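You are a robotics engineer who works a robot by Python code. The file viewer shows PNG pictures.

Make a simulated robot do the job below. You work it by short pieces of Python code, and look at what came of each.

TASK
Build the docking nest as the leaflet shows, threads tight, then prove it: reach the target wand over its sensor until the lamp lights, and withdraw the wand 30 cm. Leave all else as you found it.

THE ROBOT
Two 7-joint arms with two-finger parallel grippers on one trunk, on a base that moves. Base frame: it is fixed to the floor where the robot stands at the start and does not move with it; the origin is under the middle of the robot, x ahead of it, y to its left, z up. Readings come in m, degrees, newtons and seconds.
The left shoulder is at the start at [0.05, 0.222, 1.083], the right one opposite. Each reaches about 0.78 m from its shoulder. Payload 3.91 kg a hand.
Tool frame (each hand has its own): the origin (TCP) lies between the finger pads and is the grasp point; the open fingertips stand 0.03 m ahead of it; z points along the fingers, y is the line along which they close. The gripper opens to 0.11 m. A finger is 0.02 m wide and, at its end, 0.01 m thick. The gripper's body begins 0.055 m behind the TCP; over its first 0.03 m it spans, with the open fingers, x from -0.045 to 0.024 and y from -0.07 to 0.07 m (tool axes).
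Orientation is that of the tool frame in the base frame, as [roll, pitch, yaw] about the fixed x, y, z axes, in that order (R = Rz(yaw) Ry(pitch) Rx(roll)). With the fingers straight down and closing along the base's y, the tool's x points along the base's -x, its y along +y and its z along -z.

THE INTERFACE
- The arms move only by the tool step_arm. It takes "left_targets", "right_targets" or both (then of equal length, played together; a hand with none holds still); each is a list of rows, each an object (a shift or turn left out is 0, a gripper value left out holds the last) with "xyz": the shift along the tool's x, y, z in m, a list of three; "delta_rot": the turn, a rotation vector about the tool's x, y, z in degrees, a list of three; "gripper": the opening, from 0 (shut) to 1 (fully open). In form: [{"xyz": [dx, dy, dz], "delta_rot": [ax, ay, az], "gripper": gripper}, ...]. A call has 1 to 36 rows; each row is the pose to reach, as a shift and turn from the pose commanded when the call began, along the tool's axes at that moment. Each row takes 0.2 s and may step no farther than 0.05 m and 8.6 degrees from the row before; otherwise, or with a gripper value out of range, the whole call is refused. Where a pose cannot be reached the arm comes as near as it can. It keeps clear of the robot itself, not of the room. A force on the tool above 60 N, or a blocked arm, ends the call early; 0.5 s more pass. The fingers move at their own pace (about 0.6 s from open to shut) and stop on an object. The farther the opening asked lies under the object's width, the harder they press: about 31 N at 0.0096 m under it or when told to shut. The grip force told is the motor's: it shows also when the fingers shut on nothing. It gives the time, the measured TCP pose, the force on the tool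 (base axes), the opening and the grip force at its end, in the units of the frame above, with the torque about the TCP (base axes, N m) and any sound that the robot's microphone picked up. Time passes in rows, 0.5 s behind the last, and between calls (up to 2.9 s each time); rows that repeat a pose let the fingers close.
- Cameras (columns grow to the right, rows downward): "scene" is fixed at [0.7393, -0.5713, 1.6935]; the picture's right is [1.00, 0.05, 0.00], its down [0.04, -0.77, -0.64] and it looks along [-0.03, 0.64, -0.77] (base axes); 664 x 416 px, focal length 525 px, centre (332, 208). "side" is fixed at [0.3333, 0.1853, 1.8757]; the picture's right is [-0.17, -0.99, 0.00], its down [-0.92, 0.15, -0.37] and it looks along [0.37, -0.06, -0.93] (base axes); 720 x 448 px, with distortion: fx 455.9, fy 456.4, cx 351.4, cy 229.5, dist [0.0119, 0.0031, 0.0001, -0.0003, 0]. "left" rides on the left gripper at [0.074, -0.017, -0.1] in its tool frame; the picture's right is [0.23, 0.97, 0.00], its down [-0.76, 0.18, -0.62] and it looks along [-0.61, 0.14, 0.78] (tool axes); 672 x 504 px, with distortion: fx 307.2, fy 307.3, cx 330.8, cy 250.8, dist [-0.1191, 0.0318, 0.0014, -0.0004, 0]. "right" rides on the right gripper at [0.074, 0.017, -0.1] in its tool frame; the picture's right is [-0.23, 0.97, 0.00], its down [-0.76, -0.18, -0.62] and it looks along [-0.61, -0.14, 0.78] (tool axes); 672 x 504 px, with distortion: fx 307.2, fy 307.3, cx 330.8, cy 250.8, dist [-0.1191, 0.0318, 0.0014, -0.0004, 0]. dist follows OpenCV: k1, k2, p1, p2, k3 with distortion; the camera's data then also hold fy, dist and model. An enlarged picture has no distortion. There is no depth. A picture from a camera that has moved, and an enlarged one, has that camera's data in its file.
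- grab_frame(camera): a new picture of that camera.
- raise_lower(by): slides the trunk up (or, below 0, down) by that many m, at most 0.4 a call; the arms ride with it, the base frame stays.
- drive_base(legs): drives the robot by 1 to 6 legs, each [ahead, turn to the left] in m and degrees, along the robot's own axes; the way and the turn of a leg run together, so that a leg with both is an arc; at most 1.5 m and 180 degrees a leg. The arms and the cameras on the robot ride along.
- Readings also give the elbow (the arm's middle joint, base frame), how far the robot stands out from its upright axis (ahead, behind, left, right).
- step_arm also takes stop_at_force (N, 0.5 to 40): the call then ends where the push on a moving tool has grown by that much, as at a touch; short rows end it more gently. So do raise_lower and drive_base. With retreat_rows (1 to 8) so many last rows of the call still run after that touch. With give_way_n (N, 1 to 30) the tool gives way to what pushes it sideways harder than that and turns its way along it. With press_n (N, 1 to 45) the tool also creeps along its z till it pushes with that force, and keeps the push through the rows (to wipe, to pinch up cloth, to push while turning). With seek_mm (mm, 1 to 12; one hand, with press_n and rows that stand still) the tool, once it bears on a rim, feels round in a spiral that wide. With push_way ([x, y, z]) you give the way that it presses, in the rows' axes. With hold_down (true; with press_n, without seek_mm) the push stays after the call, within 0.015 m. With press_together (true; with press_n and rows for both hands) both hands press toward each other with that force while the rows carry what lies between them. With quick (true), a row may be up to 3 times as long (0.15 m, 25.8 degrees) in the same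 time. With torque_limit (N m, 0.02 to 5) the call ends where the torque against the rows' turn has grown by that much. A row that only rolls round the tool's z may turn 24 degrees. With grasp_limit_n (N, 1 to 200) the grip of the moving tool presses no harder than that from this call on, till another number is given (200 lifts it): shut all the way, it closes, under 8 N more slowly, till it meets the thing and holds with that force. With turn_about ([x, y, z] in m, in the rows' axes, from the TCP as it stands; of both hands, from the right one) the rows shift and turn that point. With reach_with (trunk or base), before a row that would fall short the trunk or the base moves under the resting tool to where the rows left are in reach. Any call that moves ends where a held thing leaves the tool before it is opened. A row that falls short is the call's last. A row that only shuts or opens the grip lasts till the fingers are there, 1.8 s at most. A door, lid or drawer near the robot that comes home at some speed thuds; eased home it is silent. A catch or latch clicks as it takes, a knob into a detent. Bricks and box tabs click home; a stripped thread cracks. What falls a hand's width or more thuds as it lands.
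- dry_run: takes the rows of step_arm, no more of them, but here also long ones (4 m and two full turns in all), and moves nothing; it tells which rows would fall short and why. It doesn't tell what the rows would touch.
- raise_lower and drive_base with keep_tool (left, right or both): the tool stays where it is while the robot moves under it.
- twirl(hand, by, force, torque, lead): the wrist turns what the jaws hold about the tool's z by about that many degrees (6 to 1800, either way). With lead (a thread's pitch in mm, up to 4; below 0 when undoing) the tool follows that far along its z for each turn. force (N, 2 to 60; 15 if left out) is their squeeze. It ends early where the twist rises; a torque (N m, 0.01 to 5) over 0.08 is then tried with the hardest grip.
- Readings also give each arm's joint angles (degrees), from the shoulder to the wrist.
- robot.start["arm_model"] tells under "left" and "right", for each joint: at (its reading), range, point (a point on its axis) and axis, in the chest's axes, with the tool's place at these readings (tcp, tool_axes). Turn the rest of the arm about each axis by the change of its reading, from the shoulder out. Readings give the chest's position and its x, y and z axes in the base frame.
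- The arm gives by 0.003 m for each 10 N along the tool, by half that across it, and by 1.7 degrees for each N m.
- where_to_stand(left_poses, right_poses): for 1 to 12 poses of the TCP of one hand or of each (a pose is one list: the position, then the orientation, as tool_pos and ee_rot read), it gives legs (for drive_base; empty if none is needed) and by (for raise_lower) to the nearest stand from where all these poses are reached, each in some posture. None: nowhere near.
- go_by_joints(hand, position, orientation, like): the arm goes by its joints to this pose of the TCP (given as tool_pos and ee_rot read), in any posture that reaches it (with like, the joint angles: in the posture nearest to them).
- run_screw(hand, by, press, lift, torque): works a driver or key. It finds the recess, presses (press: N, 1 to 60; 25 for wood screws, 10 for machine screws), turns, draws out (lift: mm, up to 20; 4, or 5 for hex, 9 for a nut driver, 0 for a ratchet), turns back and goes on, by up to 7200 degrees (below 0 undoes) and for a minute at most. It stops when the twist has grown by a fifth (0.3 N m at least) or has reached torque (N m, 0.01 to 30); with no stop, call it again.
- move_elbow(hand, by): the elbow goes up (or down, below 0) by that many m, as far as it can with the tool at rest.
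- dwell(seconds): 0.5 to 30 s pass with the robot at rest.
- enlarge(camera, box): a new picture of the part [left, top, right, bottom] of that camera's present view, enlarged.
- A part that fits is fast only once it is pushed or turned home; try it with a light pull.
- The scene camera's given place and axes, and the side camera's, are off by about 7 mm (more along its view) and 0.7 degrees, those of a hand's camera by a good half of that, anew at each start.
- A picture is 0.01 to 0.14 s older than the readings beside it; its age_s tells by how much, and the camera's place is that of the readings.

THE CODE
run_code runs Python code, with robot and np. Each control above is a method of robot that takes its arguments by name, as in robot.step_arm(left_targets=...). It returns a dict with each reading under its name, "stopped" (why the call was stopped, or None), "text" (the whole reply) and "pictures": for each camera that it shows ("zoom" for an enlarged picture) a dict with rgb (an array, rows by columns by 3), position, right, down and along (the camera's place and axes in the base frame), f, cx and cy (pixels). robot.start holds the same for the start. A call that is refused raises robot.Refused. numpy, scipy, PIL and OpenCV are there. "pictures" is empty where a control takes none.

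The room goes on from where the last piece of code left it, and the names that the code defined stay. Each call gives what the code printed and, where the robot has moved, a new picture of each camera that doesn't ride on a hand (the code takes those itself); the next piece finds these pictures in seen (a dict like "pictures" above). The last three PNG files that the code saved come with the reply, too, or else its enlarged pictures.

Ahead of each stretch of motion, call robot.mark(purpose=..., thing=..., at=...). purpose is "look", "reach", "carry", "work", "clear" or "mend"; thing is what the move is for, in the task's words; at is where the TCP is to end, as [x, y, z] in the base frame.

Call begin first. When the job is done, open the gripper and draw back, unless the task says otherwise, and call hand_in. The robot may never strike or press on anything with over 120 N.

Request:
begin()

```text
The code runs in /workdir/runs/start0.
clock: 0.0
left_tool_pos: [0.2802, 0.2903, 1.1368]
left_ee_rot: [-180.0, 0.0, 179.9]
left_force: [-0.3, 0.1, 0.3]
left_moment: [-0.02, 0.04, -0.01]
left_finger_gap: 0.11
left_gripper_force: 0.1
left_joint angles: [0.7, 123.0, 35.3, 116.4, -43.8, 101.7, -138.1]
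left_elbow: [0.0612, 0.4634, 1.2554]
right_tool_pos: [0.4019, -0.0372, 1.0605]
right_ee_rot: [179.9, 0.0, -180.0]
right_force: [-0.2, -0.9, 0.7]
right_moment: [-0.01, 0.01, 0.02]
right_finger_gap: 0.1102
right_gripper_force: 0.1
right_joint angles: [99.1, 17.4, -69.2, 93.3, -79.2, 112.7, -100.4]
right_elbow: [0.3343, -0.2921, 1.1374]
trunk travel left (down, up): [-0.325, 0.157]
robot x, y, heading: [-0.0027, -0.0039, -0.1]
stands out: [0.447, 0.293, 0.54, 0.359]
chest position: [0.0005, 0.0001, 1.0829]
chest axes: [[1.0, 0.0, 0.0], [0.0, 1.0, 0.0], [0.0, 0.0, 1.0]]
at 0 s; pictures: scene, side
```

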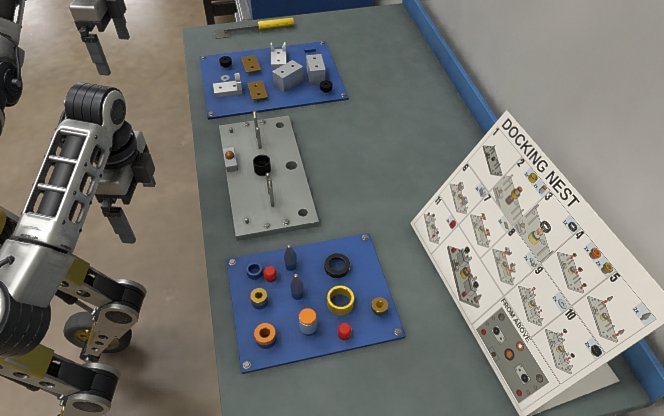

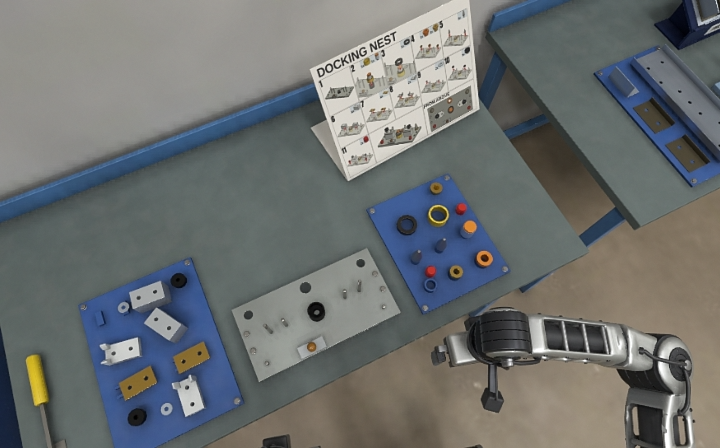

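```python
from PIL import Image
import cv2
def save(p,name):
    Image.fromarray(p['rgb'] if isinstance(p,dict) else p).save(name)
r=robot.enlarge(camera='scene',box=[400,100,664,416])
print(r['text'])
z=r['pictures']['zoom']; print(z['rgb'].shape, {k:v for k,v in z.items() if k!='rgb'})
save(z,'a.png')
r=robot.enlarge(camera='side',box=[300,0,490,185])
save(r['pictures']['zoom'],'b.png')
print(robot.start.keys())
print(robot.start['text'])
print(robot.start['arm_model'])
```

```text
1.32 times; it has an f, cx and cy of its own
(416, 664, 3) {'position': array([ 0.7393, -0.5713,  1.6935]), 'right': array([0.9989, 0.046 , 0.    ]), 'down': array([ 0.0353, -0.7652, -0.6428]), 'along': array([-0.0296,  0.6421, -0.766 ]), 'f': 691.0, 'cx': 226.9, 'cy': 142.2, 'age_s': 0.105}
dict_keys(['stopped', 'text', 'clock', 'left_tool_pos', 'left_ee_rot', 'left_force', 'left_moment', 'left_finger_gap', 'left_gripper_force', 'left_joint angles', 'left_elbow', 'right_tool_pos', 'right_ee_rot', 'right_force', 'right_moment', 'right_finger_gap', 'right_gripper_force', 'right_joint angles', 'right_elbow', 'trunk travel left (down, up)', 'robot x, y, heading', 'stands out', 'chest position', 'chest axes', 'pictures', 'arm_model'])
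clock: 0.0
left_tool_pos: [0.2802, 0.2903, 1.1368]
left_ee_rot: [-180.0, 0.0, 179.9]
left_force: [-0.3, 0.1, 0.3]
left_moment: [-0.02, 0.04, -0.01]
left_finger_gap: 0.11
left_gripper_force: 0.1
left_joint angles: [0.7, 123.0, 35.3, 116.4, -43.8, 101.7, -138.1]
left_elbow: [0.0612, 0.4634, 1.2554]
right_tool_pos: [0.4019, -0.0372, 1.0605]
right_ee_rot: [179.9, 0.0, -180.0]
right_force: [-0.2, -0.9, 0.7]
right_moment: [-0.01, 0.01, 0.02]
right_finger_gap: 0.1102
right_gripper_force: 0.1
right_joint angles: [99.1, 17.4, -69.2, 93.3, -79.2, 112.7, -100.4]
right_elbow: [0.3343, -0.2921, 1.1374]
trunk travel left (down, up): [-0.325, 0.157]
robot x, y, heading: [-0.0027, -0.0039, -0.1]
stands out: [0.447, 0.293, 0.54, 0.359]
chest position: [0.0005, 0.0001, 1.0829]
chest axes: [[1.0, 0.0, 0.0], [0.0, 1.0, 0.0], [0.0, 0.0, 1.0]]
{'left': {'at': [0.75, 122.96, 35.29, 116.35, -43.76, 101.68, -138.09], 'range': [[-66.0, 170.0], [-23.0, 147.0], [-147.0, 147.0], [2.0, 144.0], [-164.0, 164.0], [-115.0, 115.0], [-172.0, 172.0]], 'point': [[0.05, 0.1578, 0.0], [0.05, 0.2222, 0.0], [0.0494, 0.2972, 0.0486], [0.0641, 0.4657, 0.1718], [0.1383, 0.4176, 0.2046], [0.2811, 0.2895, 0.2442], [0.2811, 0.2895, 0.1892]], 'axis': [[0.0, -1.0, 0.0], [0.9999, 0.0, 0.0131], [0.0071, -0.8391, -0.544], [0.5866, 0.4441, -0.6773], [-0.7289, 0.6541, -0.2024], [0.6679, 0.7443, 0.0], [0.0, 0.0, 1.0]], 'slides': [False, False, False, False, False, False, False], 'tcp': [0.281, 0.2895, 0.0542], 'tool_axes': [[-1.0, -0.0001, 0.0], [-0.0001, 1.0, 0.0], [0.0, 0.0, -1.0]]}, 'right': {'at': [99.06, 17.43, -69.18, 93.28, -79.22, 112.7, -100.38], 'range': [[-66.0, 170.0], [-23.0, 147.0], [-147.0, 147.0], [2.0, 144.0], [-164.0, 164.0], [-115.0, 115.0], [-172.0, 172.0]], 'point': [[0.05, -0.1578, 0.0], [0.05, -0.2222,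 0.0], [0.1341, -0.249, 0.0134], [0.3348, -0.2936, 0.0526], [0.3692, -0.2149, 0.0916], [0.4018, -0.0372, 0.1672], [0.4018, -0.0372, 0.1122]], 'axis': [[0.0, -1.0, 0.0], [0.1576, 0.0, -0.9875], [0.9422, -0.2996, 0.1503], [-0.2524, -0.3391, 0.9063], [0.1663, 0.9074, 0.3859], [-0.9836, 0.1803, -0.0001], [0.0001, 0.0, -1.0]], 'slides': [False, False, False, False, False, False, False], 'tcp': [0.4018, -0.0372, -0.0228], 'tool_axes': [[-1.0, 0.0001, -0.0001], [0.0001, 1.0, 0.0], [0.0001, 0.0, -1.0]]}}
at 0 s; pictures: a.png, b.png
```

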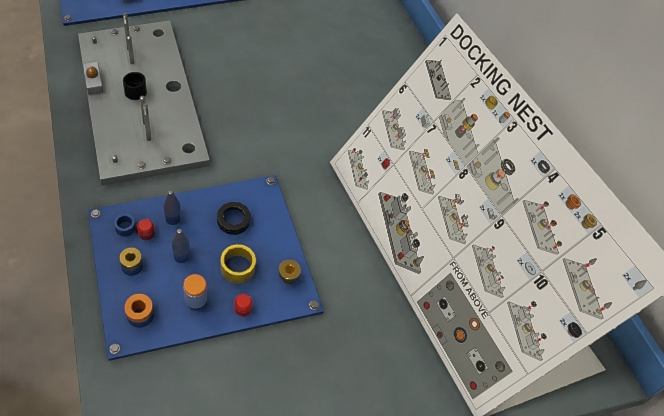

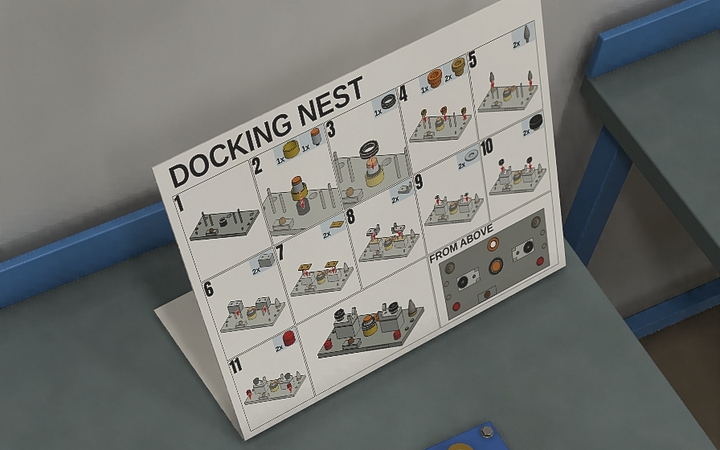

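```python
def zoom(cam,box):
    r=robot.enlarge(camera=cam,box=box); return r['pictures']['zoom']
z=zoom('side',[315,50,435,125]); save(z,'a.png'); print(z['rgb'].shape,z['f'])
z=zoom('side',[375,8,495,83]); save(z,'b.png')
z=zoom('side',[365,75,485,150]); save(z,'c.png')
```

```text
(450, 720, 3) 2736.5
at 0 s; pictures: a.png, b.png, c.png
```

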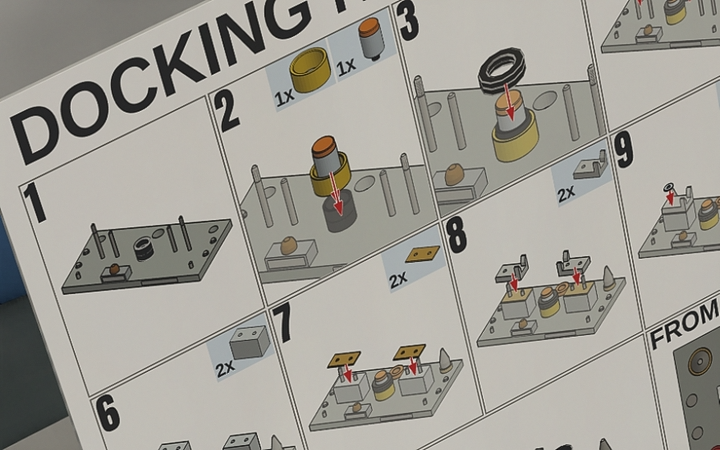

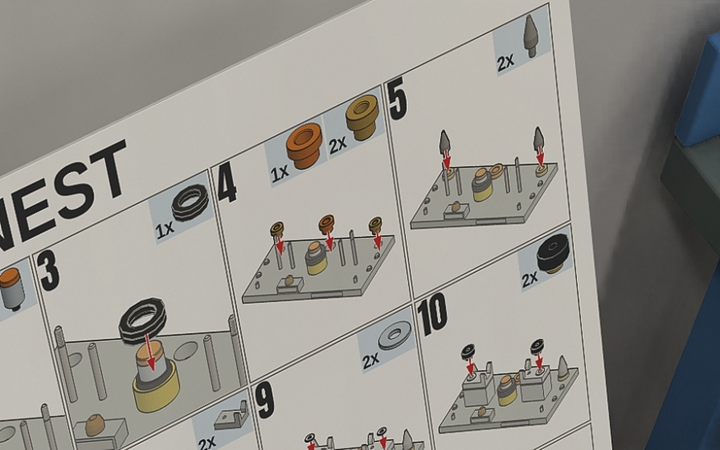

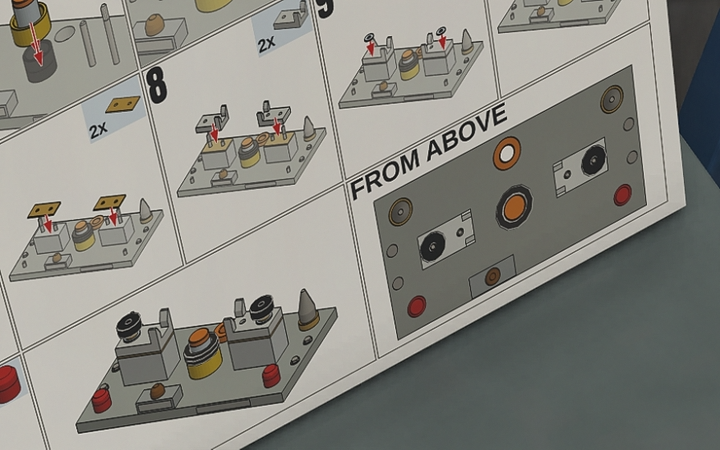

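```python
z=zoom('side',[325,105,445,180]); save(z,'a.png')
z=zoom('side',[350,55,420,100]); save(z,'b.png')
z=zoom('side',[375,108,435,153]); save(z,'c.png')
```

```text
at 0 s; pictures: a.png, b.png, c.png
```

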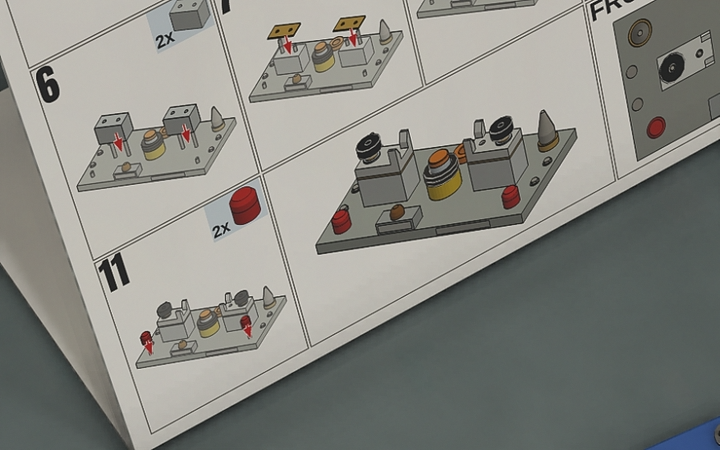

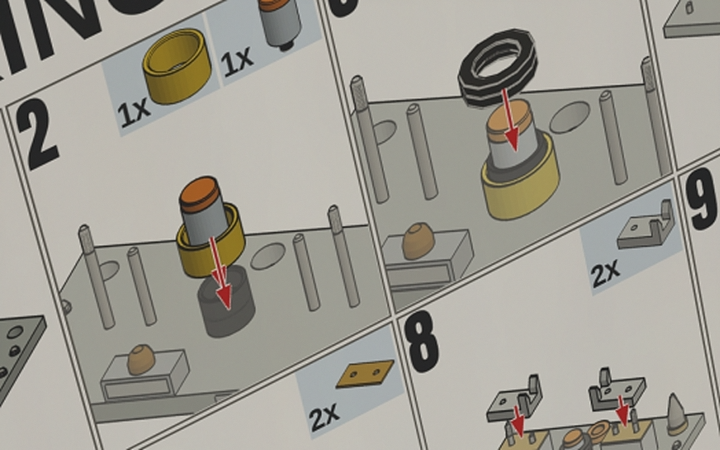

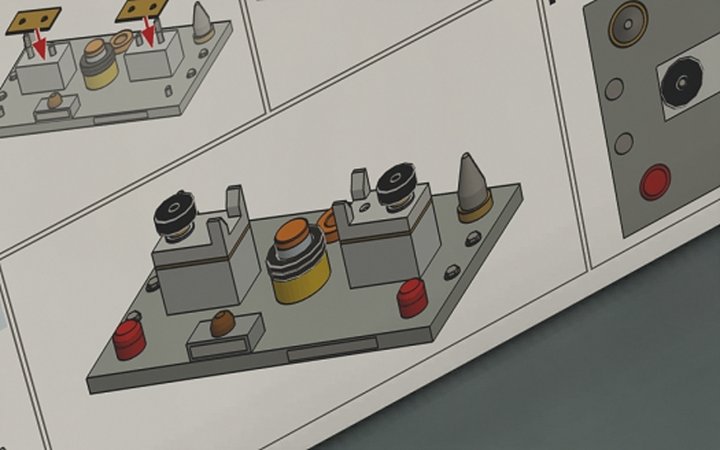

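```python
z=zoom('side',[225,240,410,390]); save(z,'a.png')
z=zoom('side',[70,250,250,448]); save(z,'b.png')
z=zoom('side',[360,170,520,320]); save(z,'c.png')
```

```text
at 0 s; pictures: a.png, b.png, c.png
```

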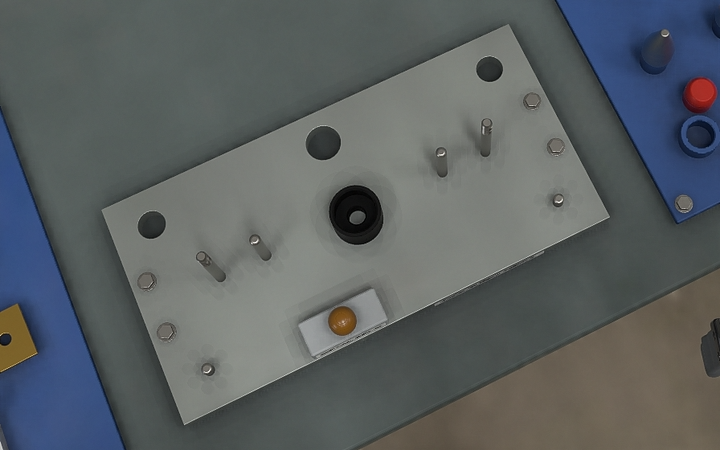

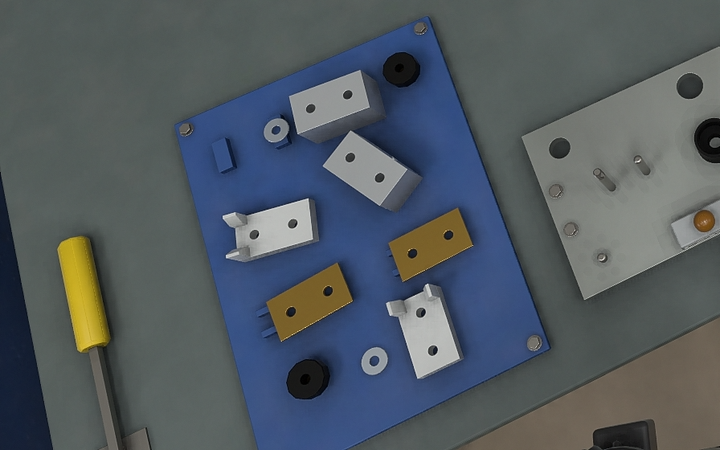

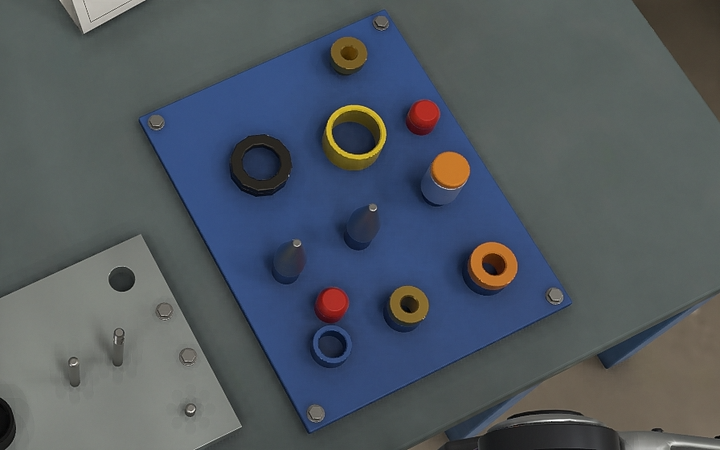

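```python
z=zoom('scene',[195,105,345,245]); save(z,'a.png')
z=zoom('scene',[195,10,355,125]); save(z,'b.png')
z=zoom('scene',[215,228,415,378]); save(z,'c.png')
```

```text
at 0 s; pictures: a.png, b.png, c.png
```

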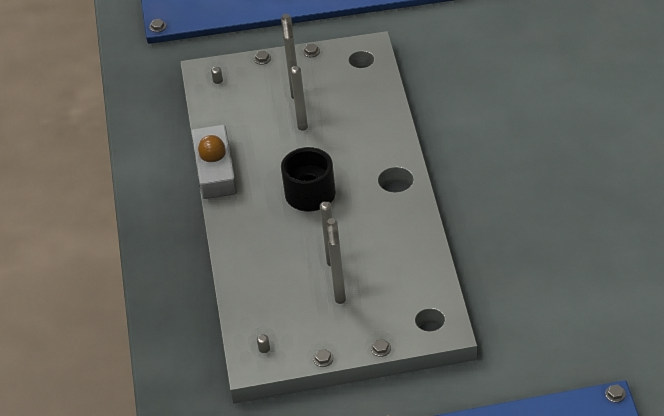

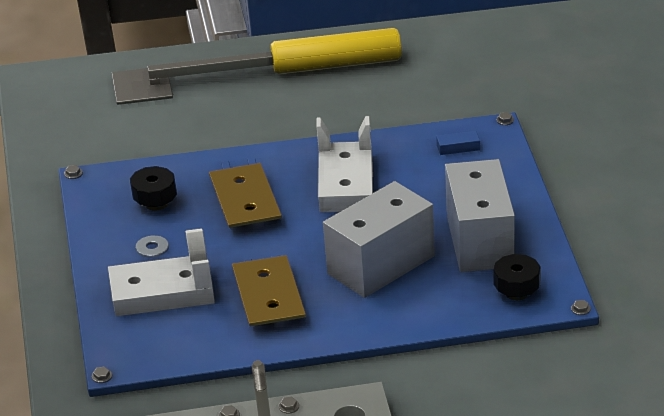

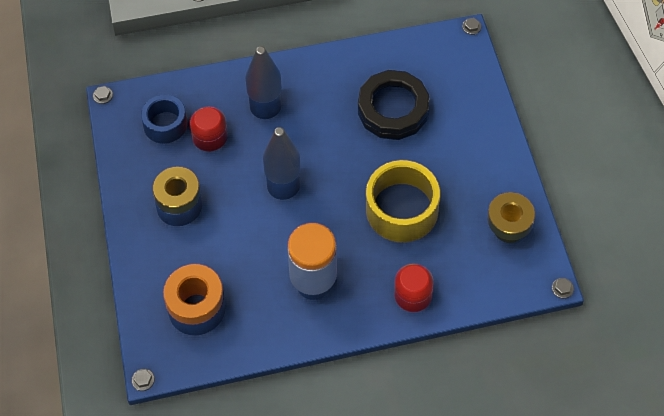

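```python
def zc(cam,c,w=None):
    if w is None: w=110 if cam=='scene' else 120
    h=w*416/664
    return zoom(cam,[c[0]-w/2,c[1]-h/2,c[0]+w/2,c[1]+h/2])
save(zc('scene',(350,305)),'a.png')
save(zc('scene',(280,280)),'b.png')
save(zc('scene',(290,325)),'c.png')
```

```text
at 0 s; pictures: a.png, b.png, c.png
```

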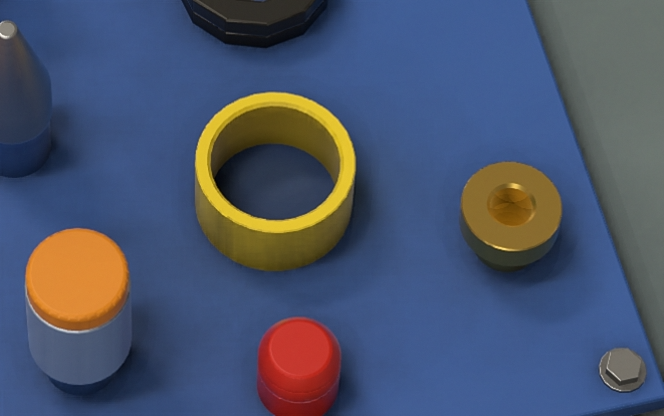

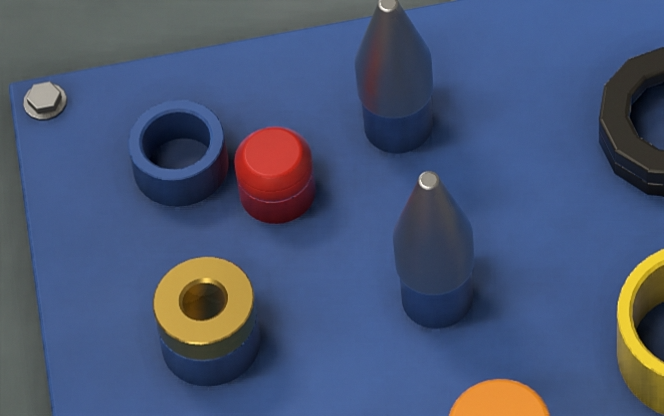

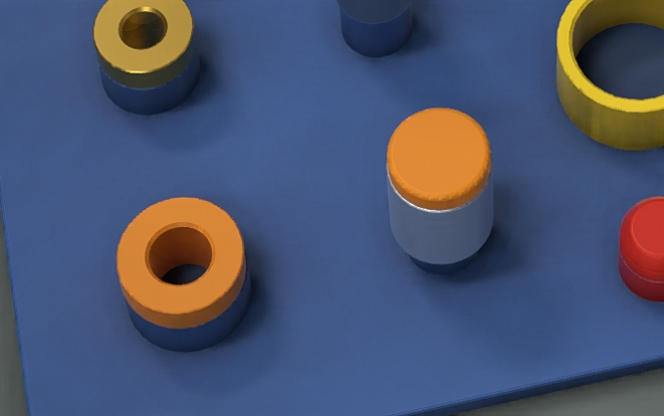

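```python
save(zc('scene',(245,78),70),'a.png')
save(zc('scene',(300,68),80),'b.png')
save(zc('side',(150,395),100),'c.png')
```

```text
at 0 s; pictures: a.png, b.png, c.png
```

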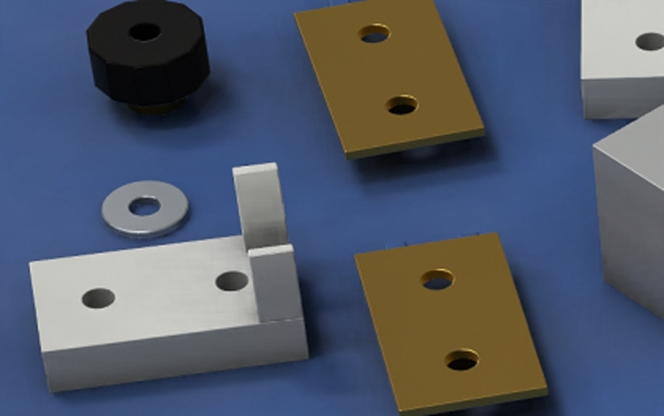

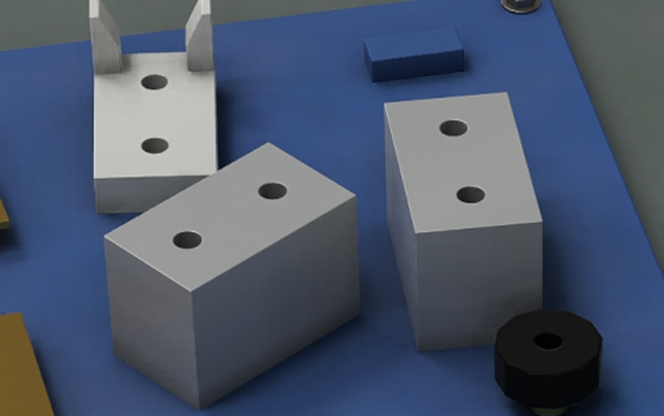

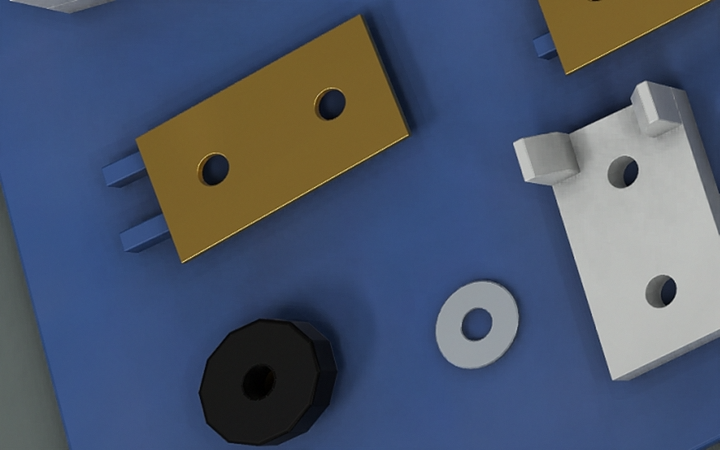

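```python
import pickle
from scipy.spatial.transform import Rotation as Rot
from scipy.optimize import least_squares
S0=robot.start['pictures']
for k in S0: print(k,{a:b for a,b in S0[k].items() if a!='rgb'})
def Rcam(p): return np.array([p['right'],p['down'],p['along']]).T
def nrm(p,uv):
    uv=np.array(uv,float).reshape(-1,2)
    if p.get('dist') is not None and np.any(np.array(p['dist'])!=0):
        K=np.array([[p['f'],0,p['cx']],[0,p.get('fy',p['f']),p['cy']],[0,0,1]])
        return cv2.undistortPointsIter(uv.reshape(-1,1,2),K,np.array(p['dist'],float),None,None,(3,50,1e-9)).reshape(-1,2)
    return (uv-[p['cx'],p['cy']])/p['f']
def ray(p,uv):
    n=nrm(p,uv)[0]; d=Rcam(p)@np.array([n[0],n[1],1]); return np.array(p['position']),d/np.linalg.norm(d)
def tri(*obs):
    A=np.zeros((3,3));b=np.zeros(3)
    rs=[ray(p,uv) for p,uv in obs]
    for o,d in rs:
        M=np.eye(3)-np.outer(d,d);A+=M;b+=M@o
    X=np.linalg.solve(A,b)
    return X,[np.linalg.norm(np.cross(X-o,d)) for o,d in rs]
def onz(p,uv,z):
    o,d=ray(p,uv); return o+d*(z-o[2])/d[2]
Zs1=zoom('side',[225,240,410,390]); Zc1=zoom('scene',[195,105,345,245])
Zs2=zoom('side',[70,250,250,448]); Zc2=zoom('scene',[195,10,355,125])
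Zs3=zoom('side',[360,170,520,320]); Zc3=zoom('scene',[215,228,415,378])
pairs={
'pl_FL':(Zs1,(184,424),Zc1,(181,61)),'pl_BL':(Zs1,(102,209),Zc1,(387,32)),'pl_BR':(Zs1,(509,24),Zc1,(477,346)),'pl_FR':(Zs1,(610,217),Zc1,(231,389)),
'hL':(Zs1,(151.5,224.5),Zc1,(361,59)),'hM':(Zs1,(323,142.5),Zc1,(395,179.5)),'hR':(Zs1,(489,68.5),Zc1,(429.5,319.5)),
'studL':(Zs1,(201,256),Zc1,(286,17)),'pinL':(Zs1,(254,239),Zc1,(296,68)),'pinR':(Zs1,(441,152),Zc1,(326,205)),'studR':(Zs1,(487,123),Zc1,(333,222)),
'pegL':(Zs1,(207,369),Zc1,(216,69)),'pegR':(Zs1,(559,199),Zc1,(263,338)),
'boss':(Zs1,(355,210),Zc1,(307,164)),
'tL1':(Zs2,(185,129),Zc2,(505,117)),'tL2':(Zs2,(421,28),Zc2,(581,305)),'tL3':(Zs2,(534,343),Zc2,(101,373)),
'tR1':(Zs3,(156,122),Zc3,(472,24)),'tR2':(Zs3,(382,22),Zc3,(563,286)),'tR3':(Zs3,(555,296),Zc3,(142,379)),'tR4':(Zs3,(316,413),Zc3,(102,93)),
'sensor':(Zs3,(451,168),Zc3,(312,243)),'sleeve':(Zs3,(355,133),Zc3,(403,189)),'ringnut':(Zs3,(261,162),Zc3,(393,98)),
'bushO':(Zs3,(493,264),Zc3,(193,289)),'bush1':(Zs3,(409,303),Zc3,(176,186)),'bush2':(Zs3,(349,52),Zc3,(512,212)),
'lp1':(Zs3,(297,243),Zc3,(260,50)),'lp2':(Zs3,(373,207),Zc3,(279,131)),'cap1':(Zs3,(332,301),Zc3,(208,119)),'cap2':(Zs3,(424,113),Zc3,(414,277)),
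'knob1':(Zs2,(399,68),Zc2,(516,267)),'knob2':(Zs2,(305,380),Zc2,(152,179)),'washer2':(Zs2,(374,360),Zc2,(152,245)),
'blkA_h1':(Zs2,(310,108),Zc2,(475,175)),'blkA_h2':(Zs2,(347,95),Zc2,(483,204)),
'blkB_h1':(Zs2,(350,157),Zc2,(396,202)),'blkB_h2':(Zs2,(379,177),Zc2,(359,223)),
'fkA_h1':(Zs2,(254,234),Zc2,(345,155)),'fkA_h2':(Zs2,(292,223),Zc2,(345,183)),
'fkB_h1':(Zs2,(420,312),Zc2,(185,273)),'fkB_h2':(Zs2,(432,350),Zc2,(134,280)),
'shA_h1':(Zs2,(291,312),Zc2,(239,179)),'shA_h2':(Zs2,(328,291),Zc2,(250,206)),
'shB_h1':(Zs2,(412,253),Zc2,(263,273)),'shB_h2':(Zs2,(448,235),Zc2,(272,304)),
}
P0={}
for k,(a,ua,b,ub) in pairs.items():
    X,e=tri((a,ua),(b,ub));P0[k]=X;print(k,X.round(4),np.round(e[0]*2000,1))
```

```text
scene {'position': array([ 0.7393, -0.5713,  1.6935]), 'right': array([0.9989, 0.046 , 0.    ]), 'down': array([ 0.0353, -0.7652, -0.6428]), 'along': array([-0.0296,  0.6421, -0.766 ]), 'f': 524.9, 'cx': 332.0, 'cy': 208.0, 'age_s': 0.105}
right {'position': array([ 0.3276, -0.0194,  1.1593]), 'right': array([2.266e-01, 9.740e-01, 6.000e-04]), 'down': array([ 0.7607, -0.1773,  0.6243]), 'along': array([ 0.6082, -0.141 , -0.7812]), 'f': 307.2, 'cx': 330.8, 'cy': 250.8, 'fy': 307.3, 'dist': array([-0.1191,  0.0318,  0.0014, -0.0004,  0.    ]), 'model': 'radial', 'age_s': 0.024}
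left {'position': array([0.2069, 0.2743, 1.2371]), 'right': array([-0.2275,  0.9738,  0.0022]), 'down': array([0.7619, 0.1765, 0.6232]), 'along': array([ 0.6065,  0.1434, -0.7821]), 'f': 307.2, 'cx': 330.8, 'cy': 250.8, 'fy': 307.3, 'dist': array([-0.1191,  0.0318,  0.0014, -0.0004,  0.    ]), 'model': 'radial', 'age_s': 0.03}
side {'position': array([0.3333, 0.1853, 1.8757]), 'right': array([-0.1669, -0.986 ,  0.    ]), 'down': array([-0.9153,  0.1549, -0.3718]), 'along': array([ 0.3665, -0.062 , -0.9283]), 'f': 455.9, 'cx': 351.4, 'cy': 229.5, 'fy': 456.4, 'dist': array([ 0.0119,  0.0031,  0.0001, -0.0003,  0.    ]), 'model': 'radial', 'age_s': 0.115}
pl_FL [0.4267 0.3676 0.8633] 1.7
pl_BL [0.5882 0.4137 0.8611] 0.0
pl_BR [0.6816 0.0891 0.8615] 1.1
pl_FR [0.52   0.0431 0.8636] 2.6
hL [0.5706 0.3783 0.8621] 0.6
hM [0.611  0.2449 0.8619] 0.2
hR [0.6478 0.1108 0.862 ] 0.3
studL [0.5253 0.3321 0.9412] 1.1
pinL [0.5352 0.2979 0.9215] 1.6
pinR [0.5746 0.1599 0.921 ] 1.7
studR [0.5851 0.1254 0.9411] 2.5
pegL [0.46   0.3463 0.8747] 2.3
pegR [0.5373 0.0788 0.8742] 2.6
boss [0.5498 0.2271 0.8926] 1.5
tL1 [0.6526 0.7433 0.8549] 0.1
tL2 [0.7192 0.5093 0.8558] 1.0
tL3 [0.3968 0.4172 0.8586] 1.8
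tR1 [0.7768 0.0592 0.8559] 0.6
tR2 [ 0.8347 -0.1445  0.8578] 0.6
tR3 [ 0.5799 -0.2176  0.8582] 2.1
tR4 [ 0.5215 -0.0144  0.8588] 2.0
sensor [ 0.6789 -0.1492  0.9083] 1.3
sleeve [ 0.7317 -0.0921  0.8784] 1.8
ringnut [ 0.723  -0.0153  0.8683] 0.4
bushO [ 0.6067 -0.1692  0.8813] 2.0
bush1 [ 0.587  -0.0983  0.8815] 1.3
bush2 [ 0.8021 -0.1048  0.8778] 0.0
lp1 [ 0.6354 -0.0173  0.9207] 1.1
lp2 [ 0.6535 -0.0792  0.9212] 1.1
cap1 [ 0.6    -0.0427  0.8752] 1.6
cap2 [ 0.7408 -0.1518  0.8751] 1.6
knob1 [0.6732 0.526  0.8746] 0.2
knob2 [0.3989 0.6162 0.8762] 1.9
washer2 [0.4062 0.5619 0.8578] 0.8
blkA_h1 [0.6399 0.6034 0.8965] 0.8
blkA_h2 [0.6475 0.5689 0.8959] 0.2
blkB_h1 [0.5861 0.5659 0.8978] 0.1
blkB_h2 [0.5627 0.5392 0.8982] 0.0
fkA_h1 [0.5359 0.6678 0.867 ] 0.2
fkA_h2 [0.5401 0.6327 0.8665] 0.3
fkB_h1 [0.4397 0.5155 0.8691] 0.7
fkB_h2 [0.4051 0.506  0.869 ] 0.8
shA_h1 [0.46   0.6331 0.8668] 1.3
shA_h2 [0.473  0.5996 0.8668] 1.5
shB_h1 [0.4939 0.5219 0.8662] 0.4
shB_h2 [0.5048 0.4881 0.8656] 0.4
at 0 s; pictures: 025_zoom.png, 026_zoom.png, 027_zoom.png
```

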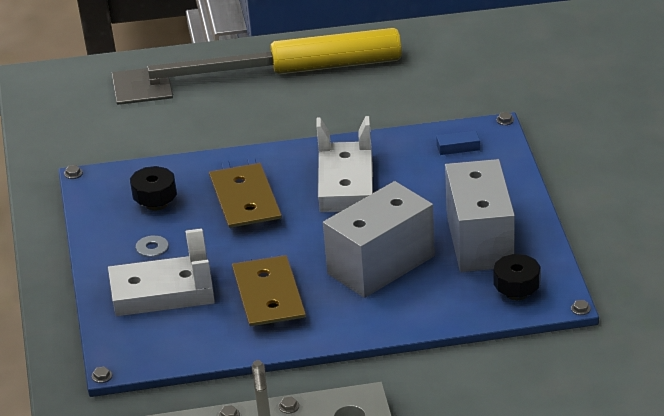

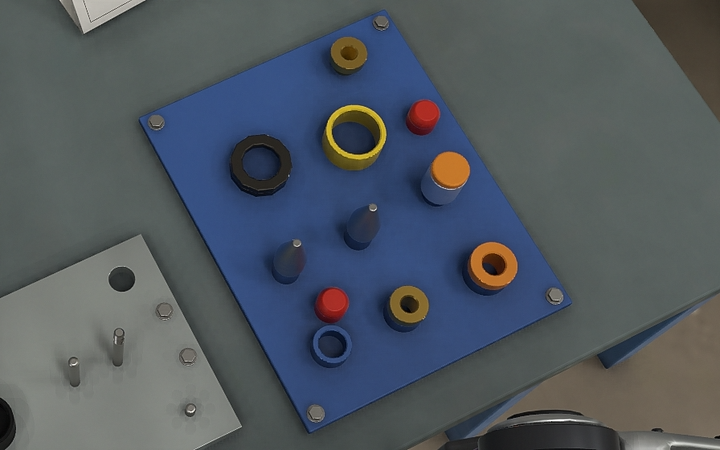

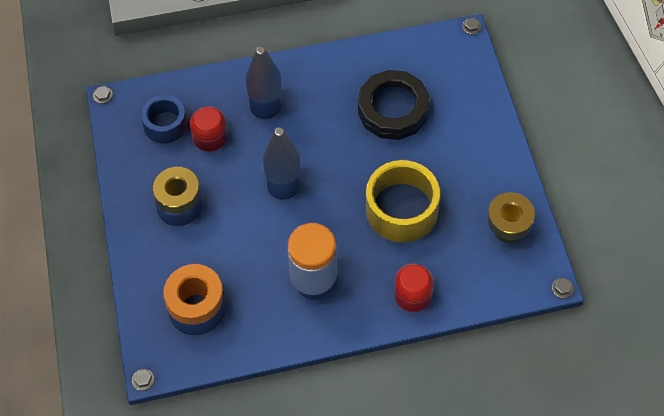

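```python
def grab(cam):
    r=robot.grab_frame(camera=cam); return r['pictures'][cam]
r=robot.grab_frame(camera='left'); print(r['text']); L0=r['pictures']['left']
R0=grab('right')
save(L0,'a.png');save(R0,'b.png')
save(zoom('side',[0,320,130,448]),'c.png')
```

```text
taken
at 0 s; pictures: a.png, b.png, c.png
```

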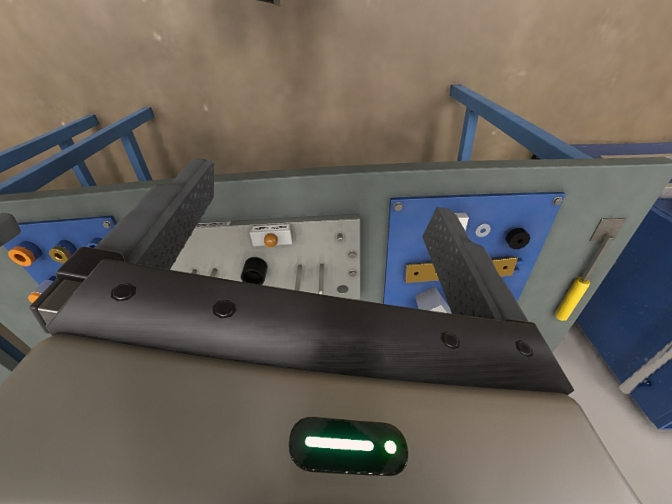

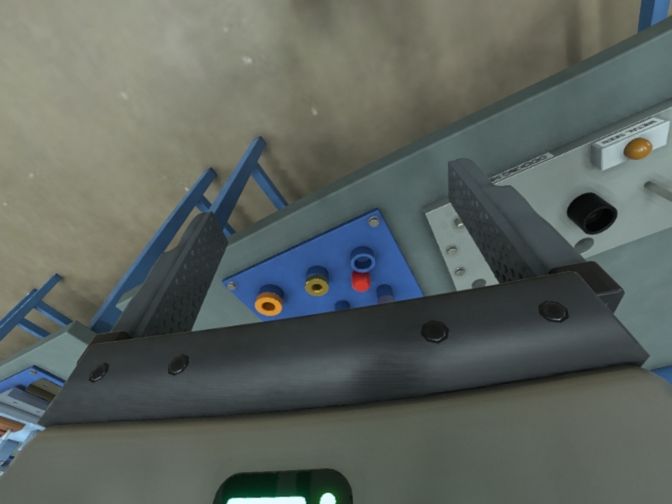

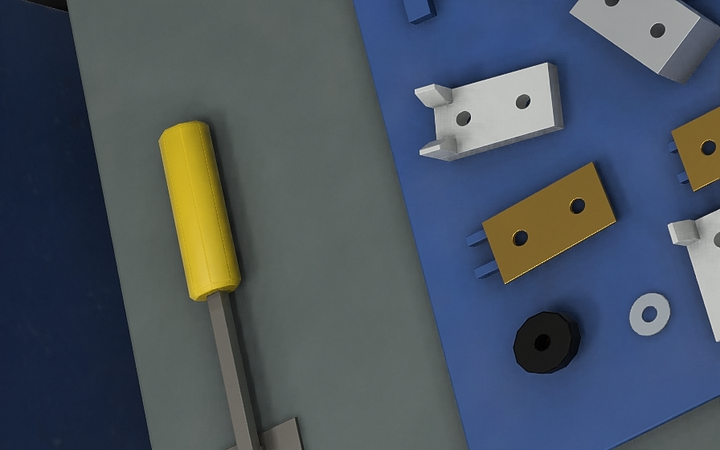

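```python
z=zoom('left',[180,195,310,290]); save(z['rgb'][::-1,::-1].copy(),'a.png')
z=zoom('right',[480,100,672,245]); save(z['rgb'][::-1,::-1].copy(),'b.png')
z=zoom('left',[520,200,660,330]); save(z['rgb'][::-1,::-1].copy(),'c.png')
```

```text
at 0 s; pictures: a.png, b.png, c.png
```

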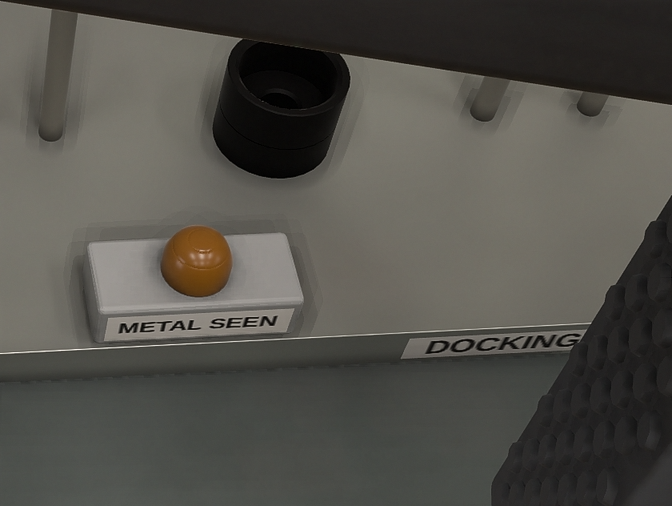

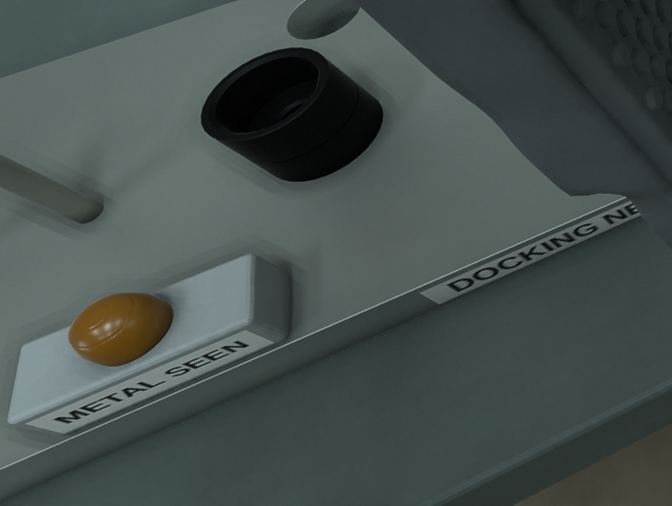

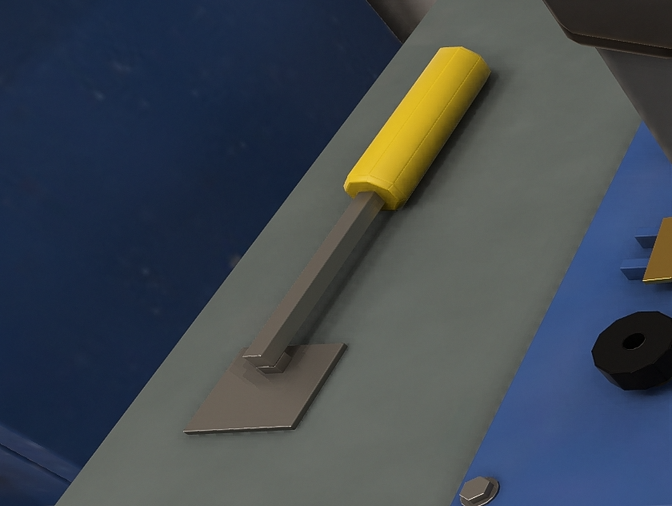

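```python
save(zoom('scene',[0,200,340,416]),'a.png')
save(zoom('side',[380,200,720,448]),'b.png')
save(zoom('left',[0,0,672,260])['rgb'][::-1,::-1].copy(),'c.png')
sc=S0['scene'];sd=S0['side']
for uv in [(221,415),(183,28)]: print('edge scene',onz(sc,uv,0.848))
for uv in [(586,253),(205,447)]: print('edge side',onz(sd,uv,0.848))
print('wheel',onz(sc,(92,335),0.07),onz(sc,(125,297),0.25),onz(sc,(97,380),0.25))
```

```text
edge scene [ 0.55111187 -0.29711658  0.848     ]
edge scene [0.23523149 0.81022542 0.848     ]
edge side [ 0.58703913 -0.42212934  0.848     ]
edge side [0.3199369  0.48913338 0.848     ]
wheel [-0.10244052  0.19669449  0.07      ] [0.05046814 0.24402236 0.25      ] [ 0.05165144 -0.02329772  0.25      ]
at 0 s; pictures: a.png, b.png, c.png
```

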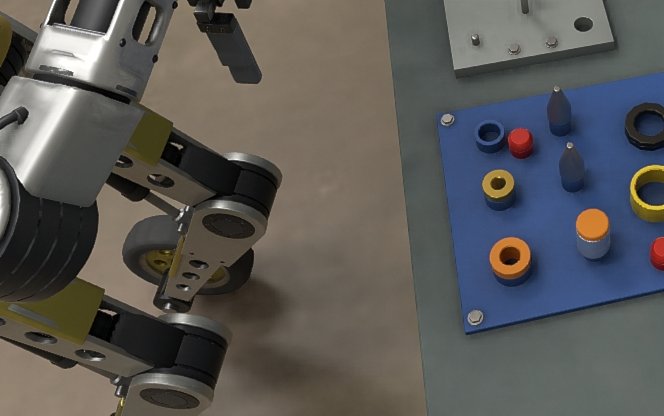

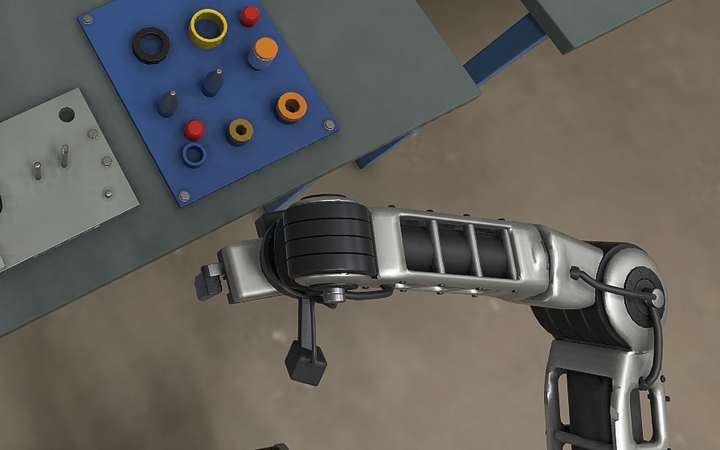

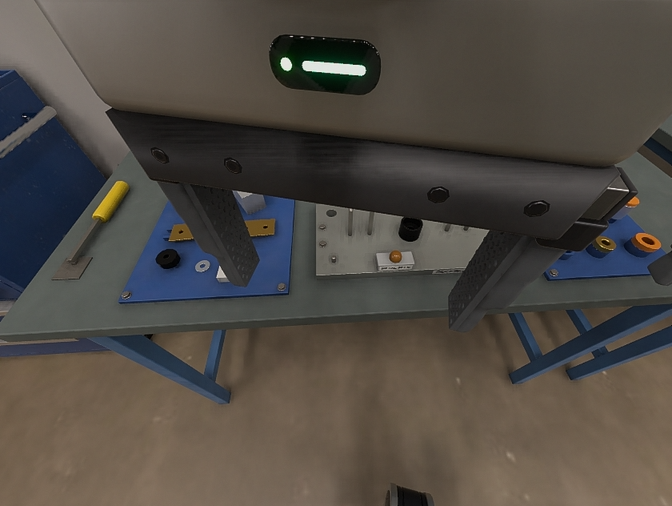

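```python
import matplotlib
from scipy.ndimage import map_coordinates, gaussian_filter
TH=np.radians(16.0)
U=np.array([np.cos(TH),np.sin(TH),0]);V=np.array([-np.sin(TH),np.cos(TH),0]);EZ=np.array([0,0,1.])
CAL={c:np.zeros(6) for c in ['scene','side','left','right']}   # dpos (cam axes), drot (cam axes)
def pose(p,cal=None):
    R=Rcam(p);u,s,vt=np.linalg.svd(R);R=u@vt
    c=CAL[p['cam']] if cal is None else cal
    o=np.array(p['position'])+R@c[:3]; R=R@Rot.from_rotvec(c[3:]).as_matrix()
    if 'fix' in p: 
        o=o+p['fix'][:3]; R=Rot.from_rotvec(p['fix'][3:]).as_matrix()@R
    return o,R
def proj(p,X):
    o,R=pose(p);Y=(np.asarray(X,float).reshape(-1,3)-o)@R
    x=Y[:,0]/Y[:,2];y=Y[:,1]/Y[:,2]
    if p.get('dist') is not None:
        k1,k2,p1,p2,k3=p['dist'];r2=x*x+y*y;g=1+k1*r2+k2*r2*r2+k3*r2**3
        x,y=x*g+2*p1*x*y+p2*(r2+2*x*x),y*g+p1*(r2+2*y*y)+2*p2*x*y
    return np.c_[p['f']*x+p['cx'],p.get('fy',p['f'])*y+p['cy']]
def ray(p,uv):
    o,R=pose(p);n=nrm(p,uv)[0];d=R@np.array([n[0],n[1],1]);return o,d/np.linalg.norm(d)
def grab(cam):
    p=robot.grab_frame(camera=cam)['pictures'][cam];p['cam']=cam;return p
def zoom(cam,box):
    p=robot.enlarge(camera=cam,box=[float(b) for b in box])['pictures']['zoom'];p['cam']=cam;return p
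for k in S0:S0[k]['cam']=k
L0['cam']='left';R0['cam']='right'
def zat(full,X,size=None):
    # enlarged picture about world point X; size = metres across
    H,W=full['rgb'].shape[:2];uv=proj(full,X)[0]
    w=W/6.
    if size is not None:
        d=np.linalg.norm(np.array(X)-full['position']);w=max(w,size/d*full['f']*W/H)
    w=min(w,W);h=w*H/W
    l=np.clip(uv[0]-w/2,0,W-w);t=np.clip(uv[1]-h/2,0,H-h)
    return zoom(full['cam'],[l,t,l+w,t+h])
def ortho(p,C,half,n=400,off=0.0):
    # up = U, left = V
    s=(np.arange(n)-(n-1)/2)*2*half/n
    X=np.array(C)[None,None]-s[:,None,None]*U-s[None,:,None]*V
    uv=proj(p,X.reshape(-1,3)).reshape(n,n,2).astype(np.float32)+off
    return cv2.remap(p['rgb'],uv[...,0],uv[...,1],cv2.INTER_CUBIC)
z=zat(S0['side'],P0['boss']);print({k:v for k,v in z.items() if k!='rgb'})
# pixel convention test: same feature in full picture and zooms
ims=[]
for k,half in [('boss',0.035),('sleeve',0.035),('ringnut',0.035),('sensor',0.035)]:
    ims.append(np.vstack([ortho(zat(S0[c],P0[k]),P0[k],half,350) for c in ['side','scene']]))
im=np.hstack(ims); save((255*(im/255.)**0.6).astype(np.uint8),'a.png')
```

```text
Traceback (most recent call last):
  File "code12", line 2, in <module>
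    import matplotlib
ModuleNotFoundError: No module named 'matplotlib'
at 0 s; pictures: none, as the robot has not moved
```

```python
from scipy.ndimage import map_coordinates, gaussian_filter
TH=np.radians(16.0)
U=np.array([np.cos(TH),np.sin(TH),0]);V=np.array([-np.sin(TH),np.cos(TH),0]);EZ=np.array([0,0,1.])
CAL={c:np.zeros(6) for c in ['scene','side','left','right']}   # dpos (cam axes), drot (cam axes)
def pose(p,cal=None):
    R=Rcam(p);u,s,vt=np.linalg.svd(R);R=u@vt
    c=CAL[p['cam']] if cal is None else cal
    o=np.array(p['position'])+R@c[:3]; R=R@Rot.from_rotvec(c[3:]).as_matrix()
    if 'fix' in p: 
        o=o+p['fix'][:3]; R=Rot.from_rotvec(p['fix'][3:]).as_matrix()@R
    return o,R
def proj(p,X):
    o,R=pose(p);Y=(np.asarray(X,float).reshape(-1,3)-o)@R
    x=Y[:,0]/Y[:,2];y=Y[:,1]/Y[:,2]
    if p.get('dist') is not None:
        k1,k2,p1,p2,k3=p['dist'];r2=x*x+y*y;g=1+k1*r2+k2*r2*r2+k3*r2**3
        x,y=x*g+2*p1*x*y+p2*(r2+2*x*x),y*g+p1*(r2+2*y*y)+2*p2*x*y
    return np.c_[p['f']*x+p['cx'],p.get('fy',p['f'])*y+p['cy']]
def ray(p,uv):
    o,R=pose(p);n=nrm(p,uv)[0];d=R@np.array([n[0],n[1],1]);return o,d/np.linalg.norm(d)
def grab(cam):
    p=robot.grab_frame(camera=cam)['pictures'][cam];p['cam']=cam;return p
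def zoom(cam,box):
    p=robot.enlarge(camera=cam,box=[float(b) for b in box])['pictures']['zoom'];p['cam']=cam;return p
for k in S0:S0[k]['cam']=k
L0['cam']='left';R0['cam']='right'
def zat(full,X,size=None):
    # enlarged picture about world point X; size = metres across
    H,W=full['rgb'].shape[:2];uv=proj(full,X)[0]
    w=W/6.
    if size is not None:
        d=np.linalg.norm(np.array(X)-full['position']);w=max(w,size/d*full['f']*W/H)
    w=min(w,W);h=w*H/W
    l=np.clip(uv[0]-w/2,0,W-w);t=np.clip(uv[1]-h/2,0,H-h)
    return zoom(full['cam'],[l,t,l+w,t+h])
def ortho(p,C,half,n=400,off=0.0):
    # up = U, left = V
    s=(np.arange(n)-(n-1)/2)*2*half/n
    X=np.array(C)[None,None]-s[:,None,None]*U-s[None,:,None]*V
    uv=proj(p,X.reshape(-1,3)).reshape(n,n,2).astype(np.float32)+off
    return cv2.remap(p['rgb'],uv[...,0],uv[...,1],cv2.INTER_CUBIC)
z=zat(S0['side'],P0['boss']);print({k:v for k,v in z.items() if k!='rgb'})
ims=[]
for k,half in [('boss',0.035),('sleeve',0.035),('ringnut',0.035),('sensor',0.035)]:
    ims.append(np.vstack([ortho(zat(S0[c],P0[k]),P0[k],half,350) for c in ['side','scene']]))
im=np.hstack(ims); save((255*(im/255.)**0.6).astype(np.uint8),'a.png')
```

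```text
{'position': array([0.3333, 0.1853, 1.8757]), 'right': array([-0.1669, -0.986 ,  0.    ]), 'down': array([-0.9153,  0.1549, -0.3718]), 'along': array([ 0.3665, -0.062 , -0.9283]), 'f': 2736.5, 'cx': 574.1, 'cy': -255.6, 'age_s': 0.115, 'cam': 'side'}
at 0 s; pictures: a.png
```

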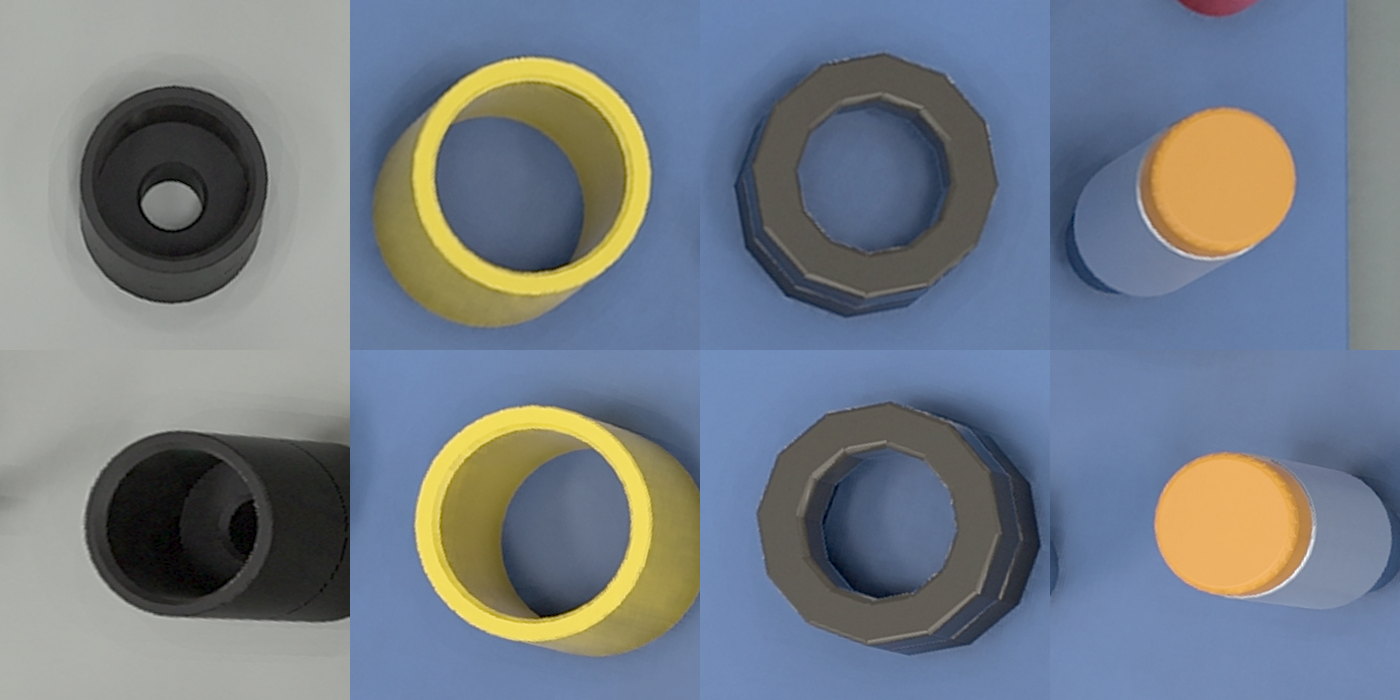

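```python
def gam(im,g=0.6): return (255*(im/255.)**g).astype(np.uint8)
def tiles(keys,half,cams=['side','scene'],n=230,P=None,fulls=None):
    P=P or P0;fulls=fulls or S0
    return np.hstack([np.vstack([ortho(zat(fulls[c],P[k]),P[k],half,n) for c in cams]) for k in keys])
save(gam(tiles(['bushO','bush1','bush2','cap1','lp1','knob2'],0.023)),'a.png')
save(gam(tiles(['hL','hM','studL','pinL','pegL','washer2'],0.023)),'b.png')
Pm={k:(P0[k+'_h1']+P0[k+'_h2'])/2 for k in ['blkA','blkB','fkA','fkB','shA','shB']}
save(gam(tiles(list(Pm),0.046,P=Pm),0.8),'c.png')
```

```text
at 0 s; pictures: a.png, b.png, c.png
```

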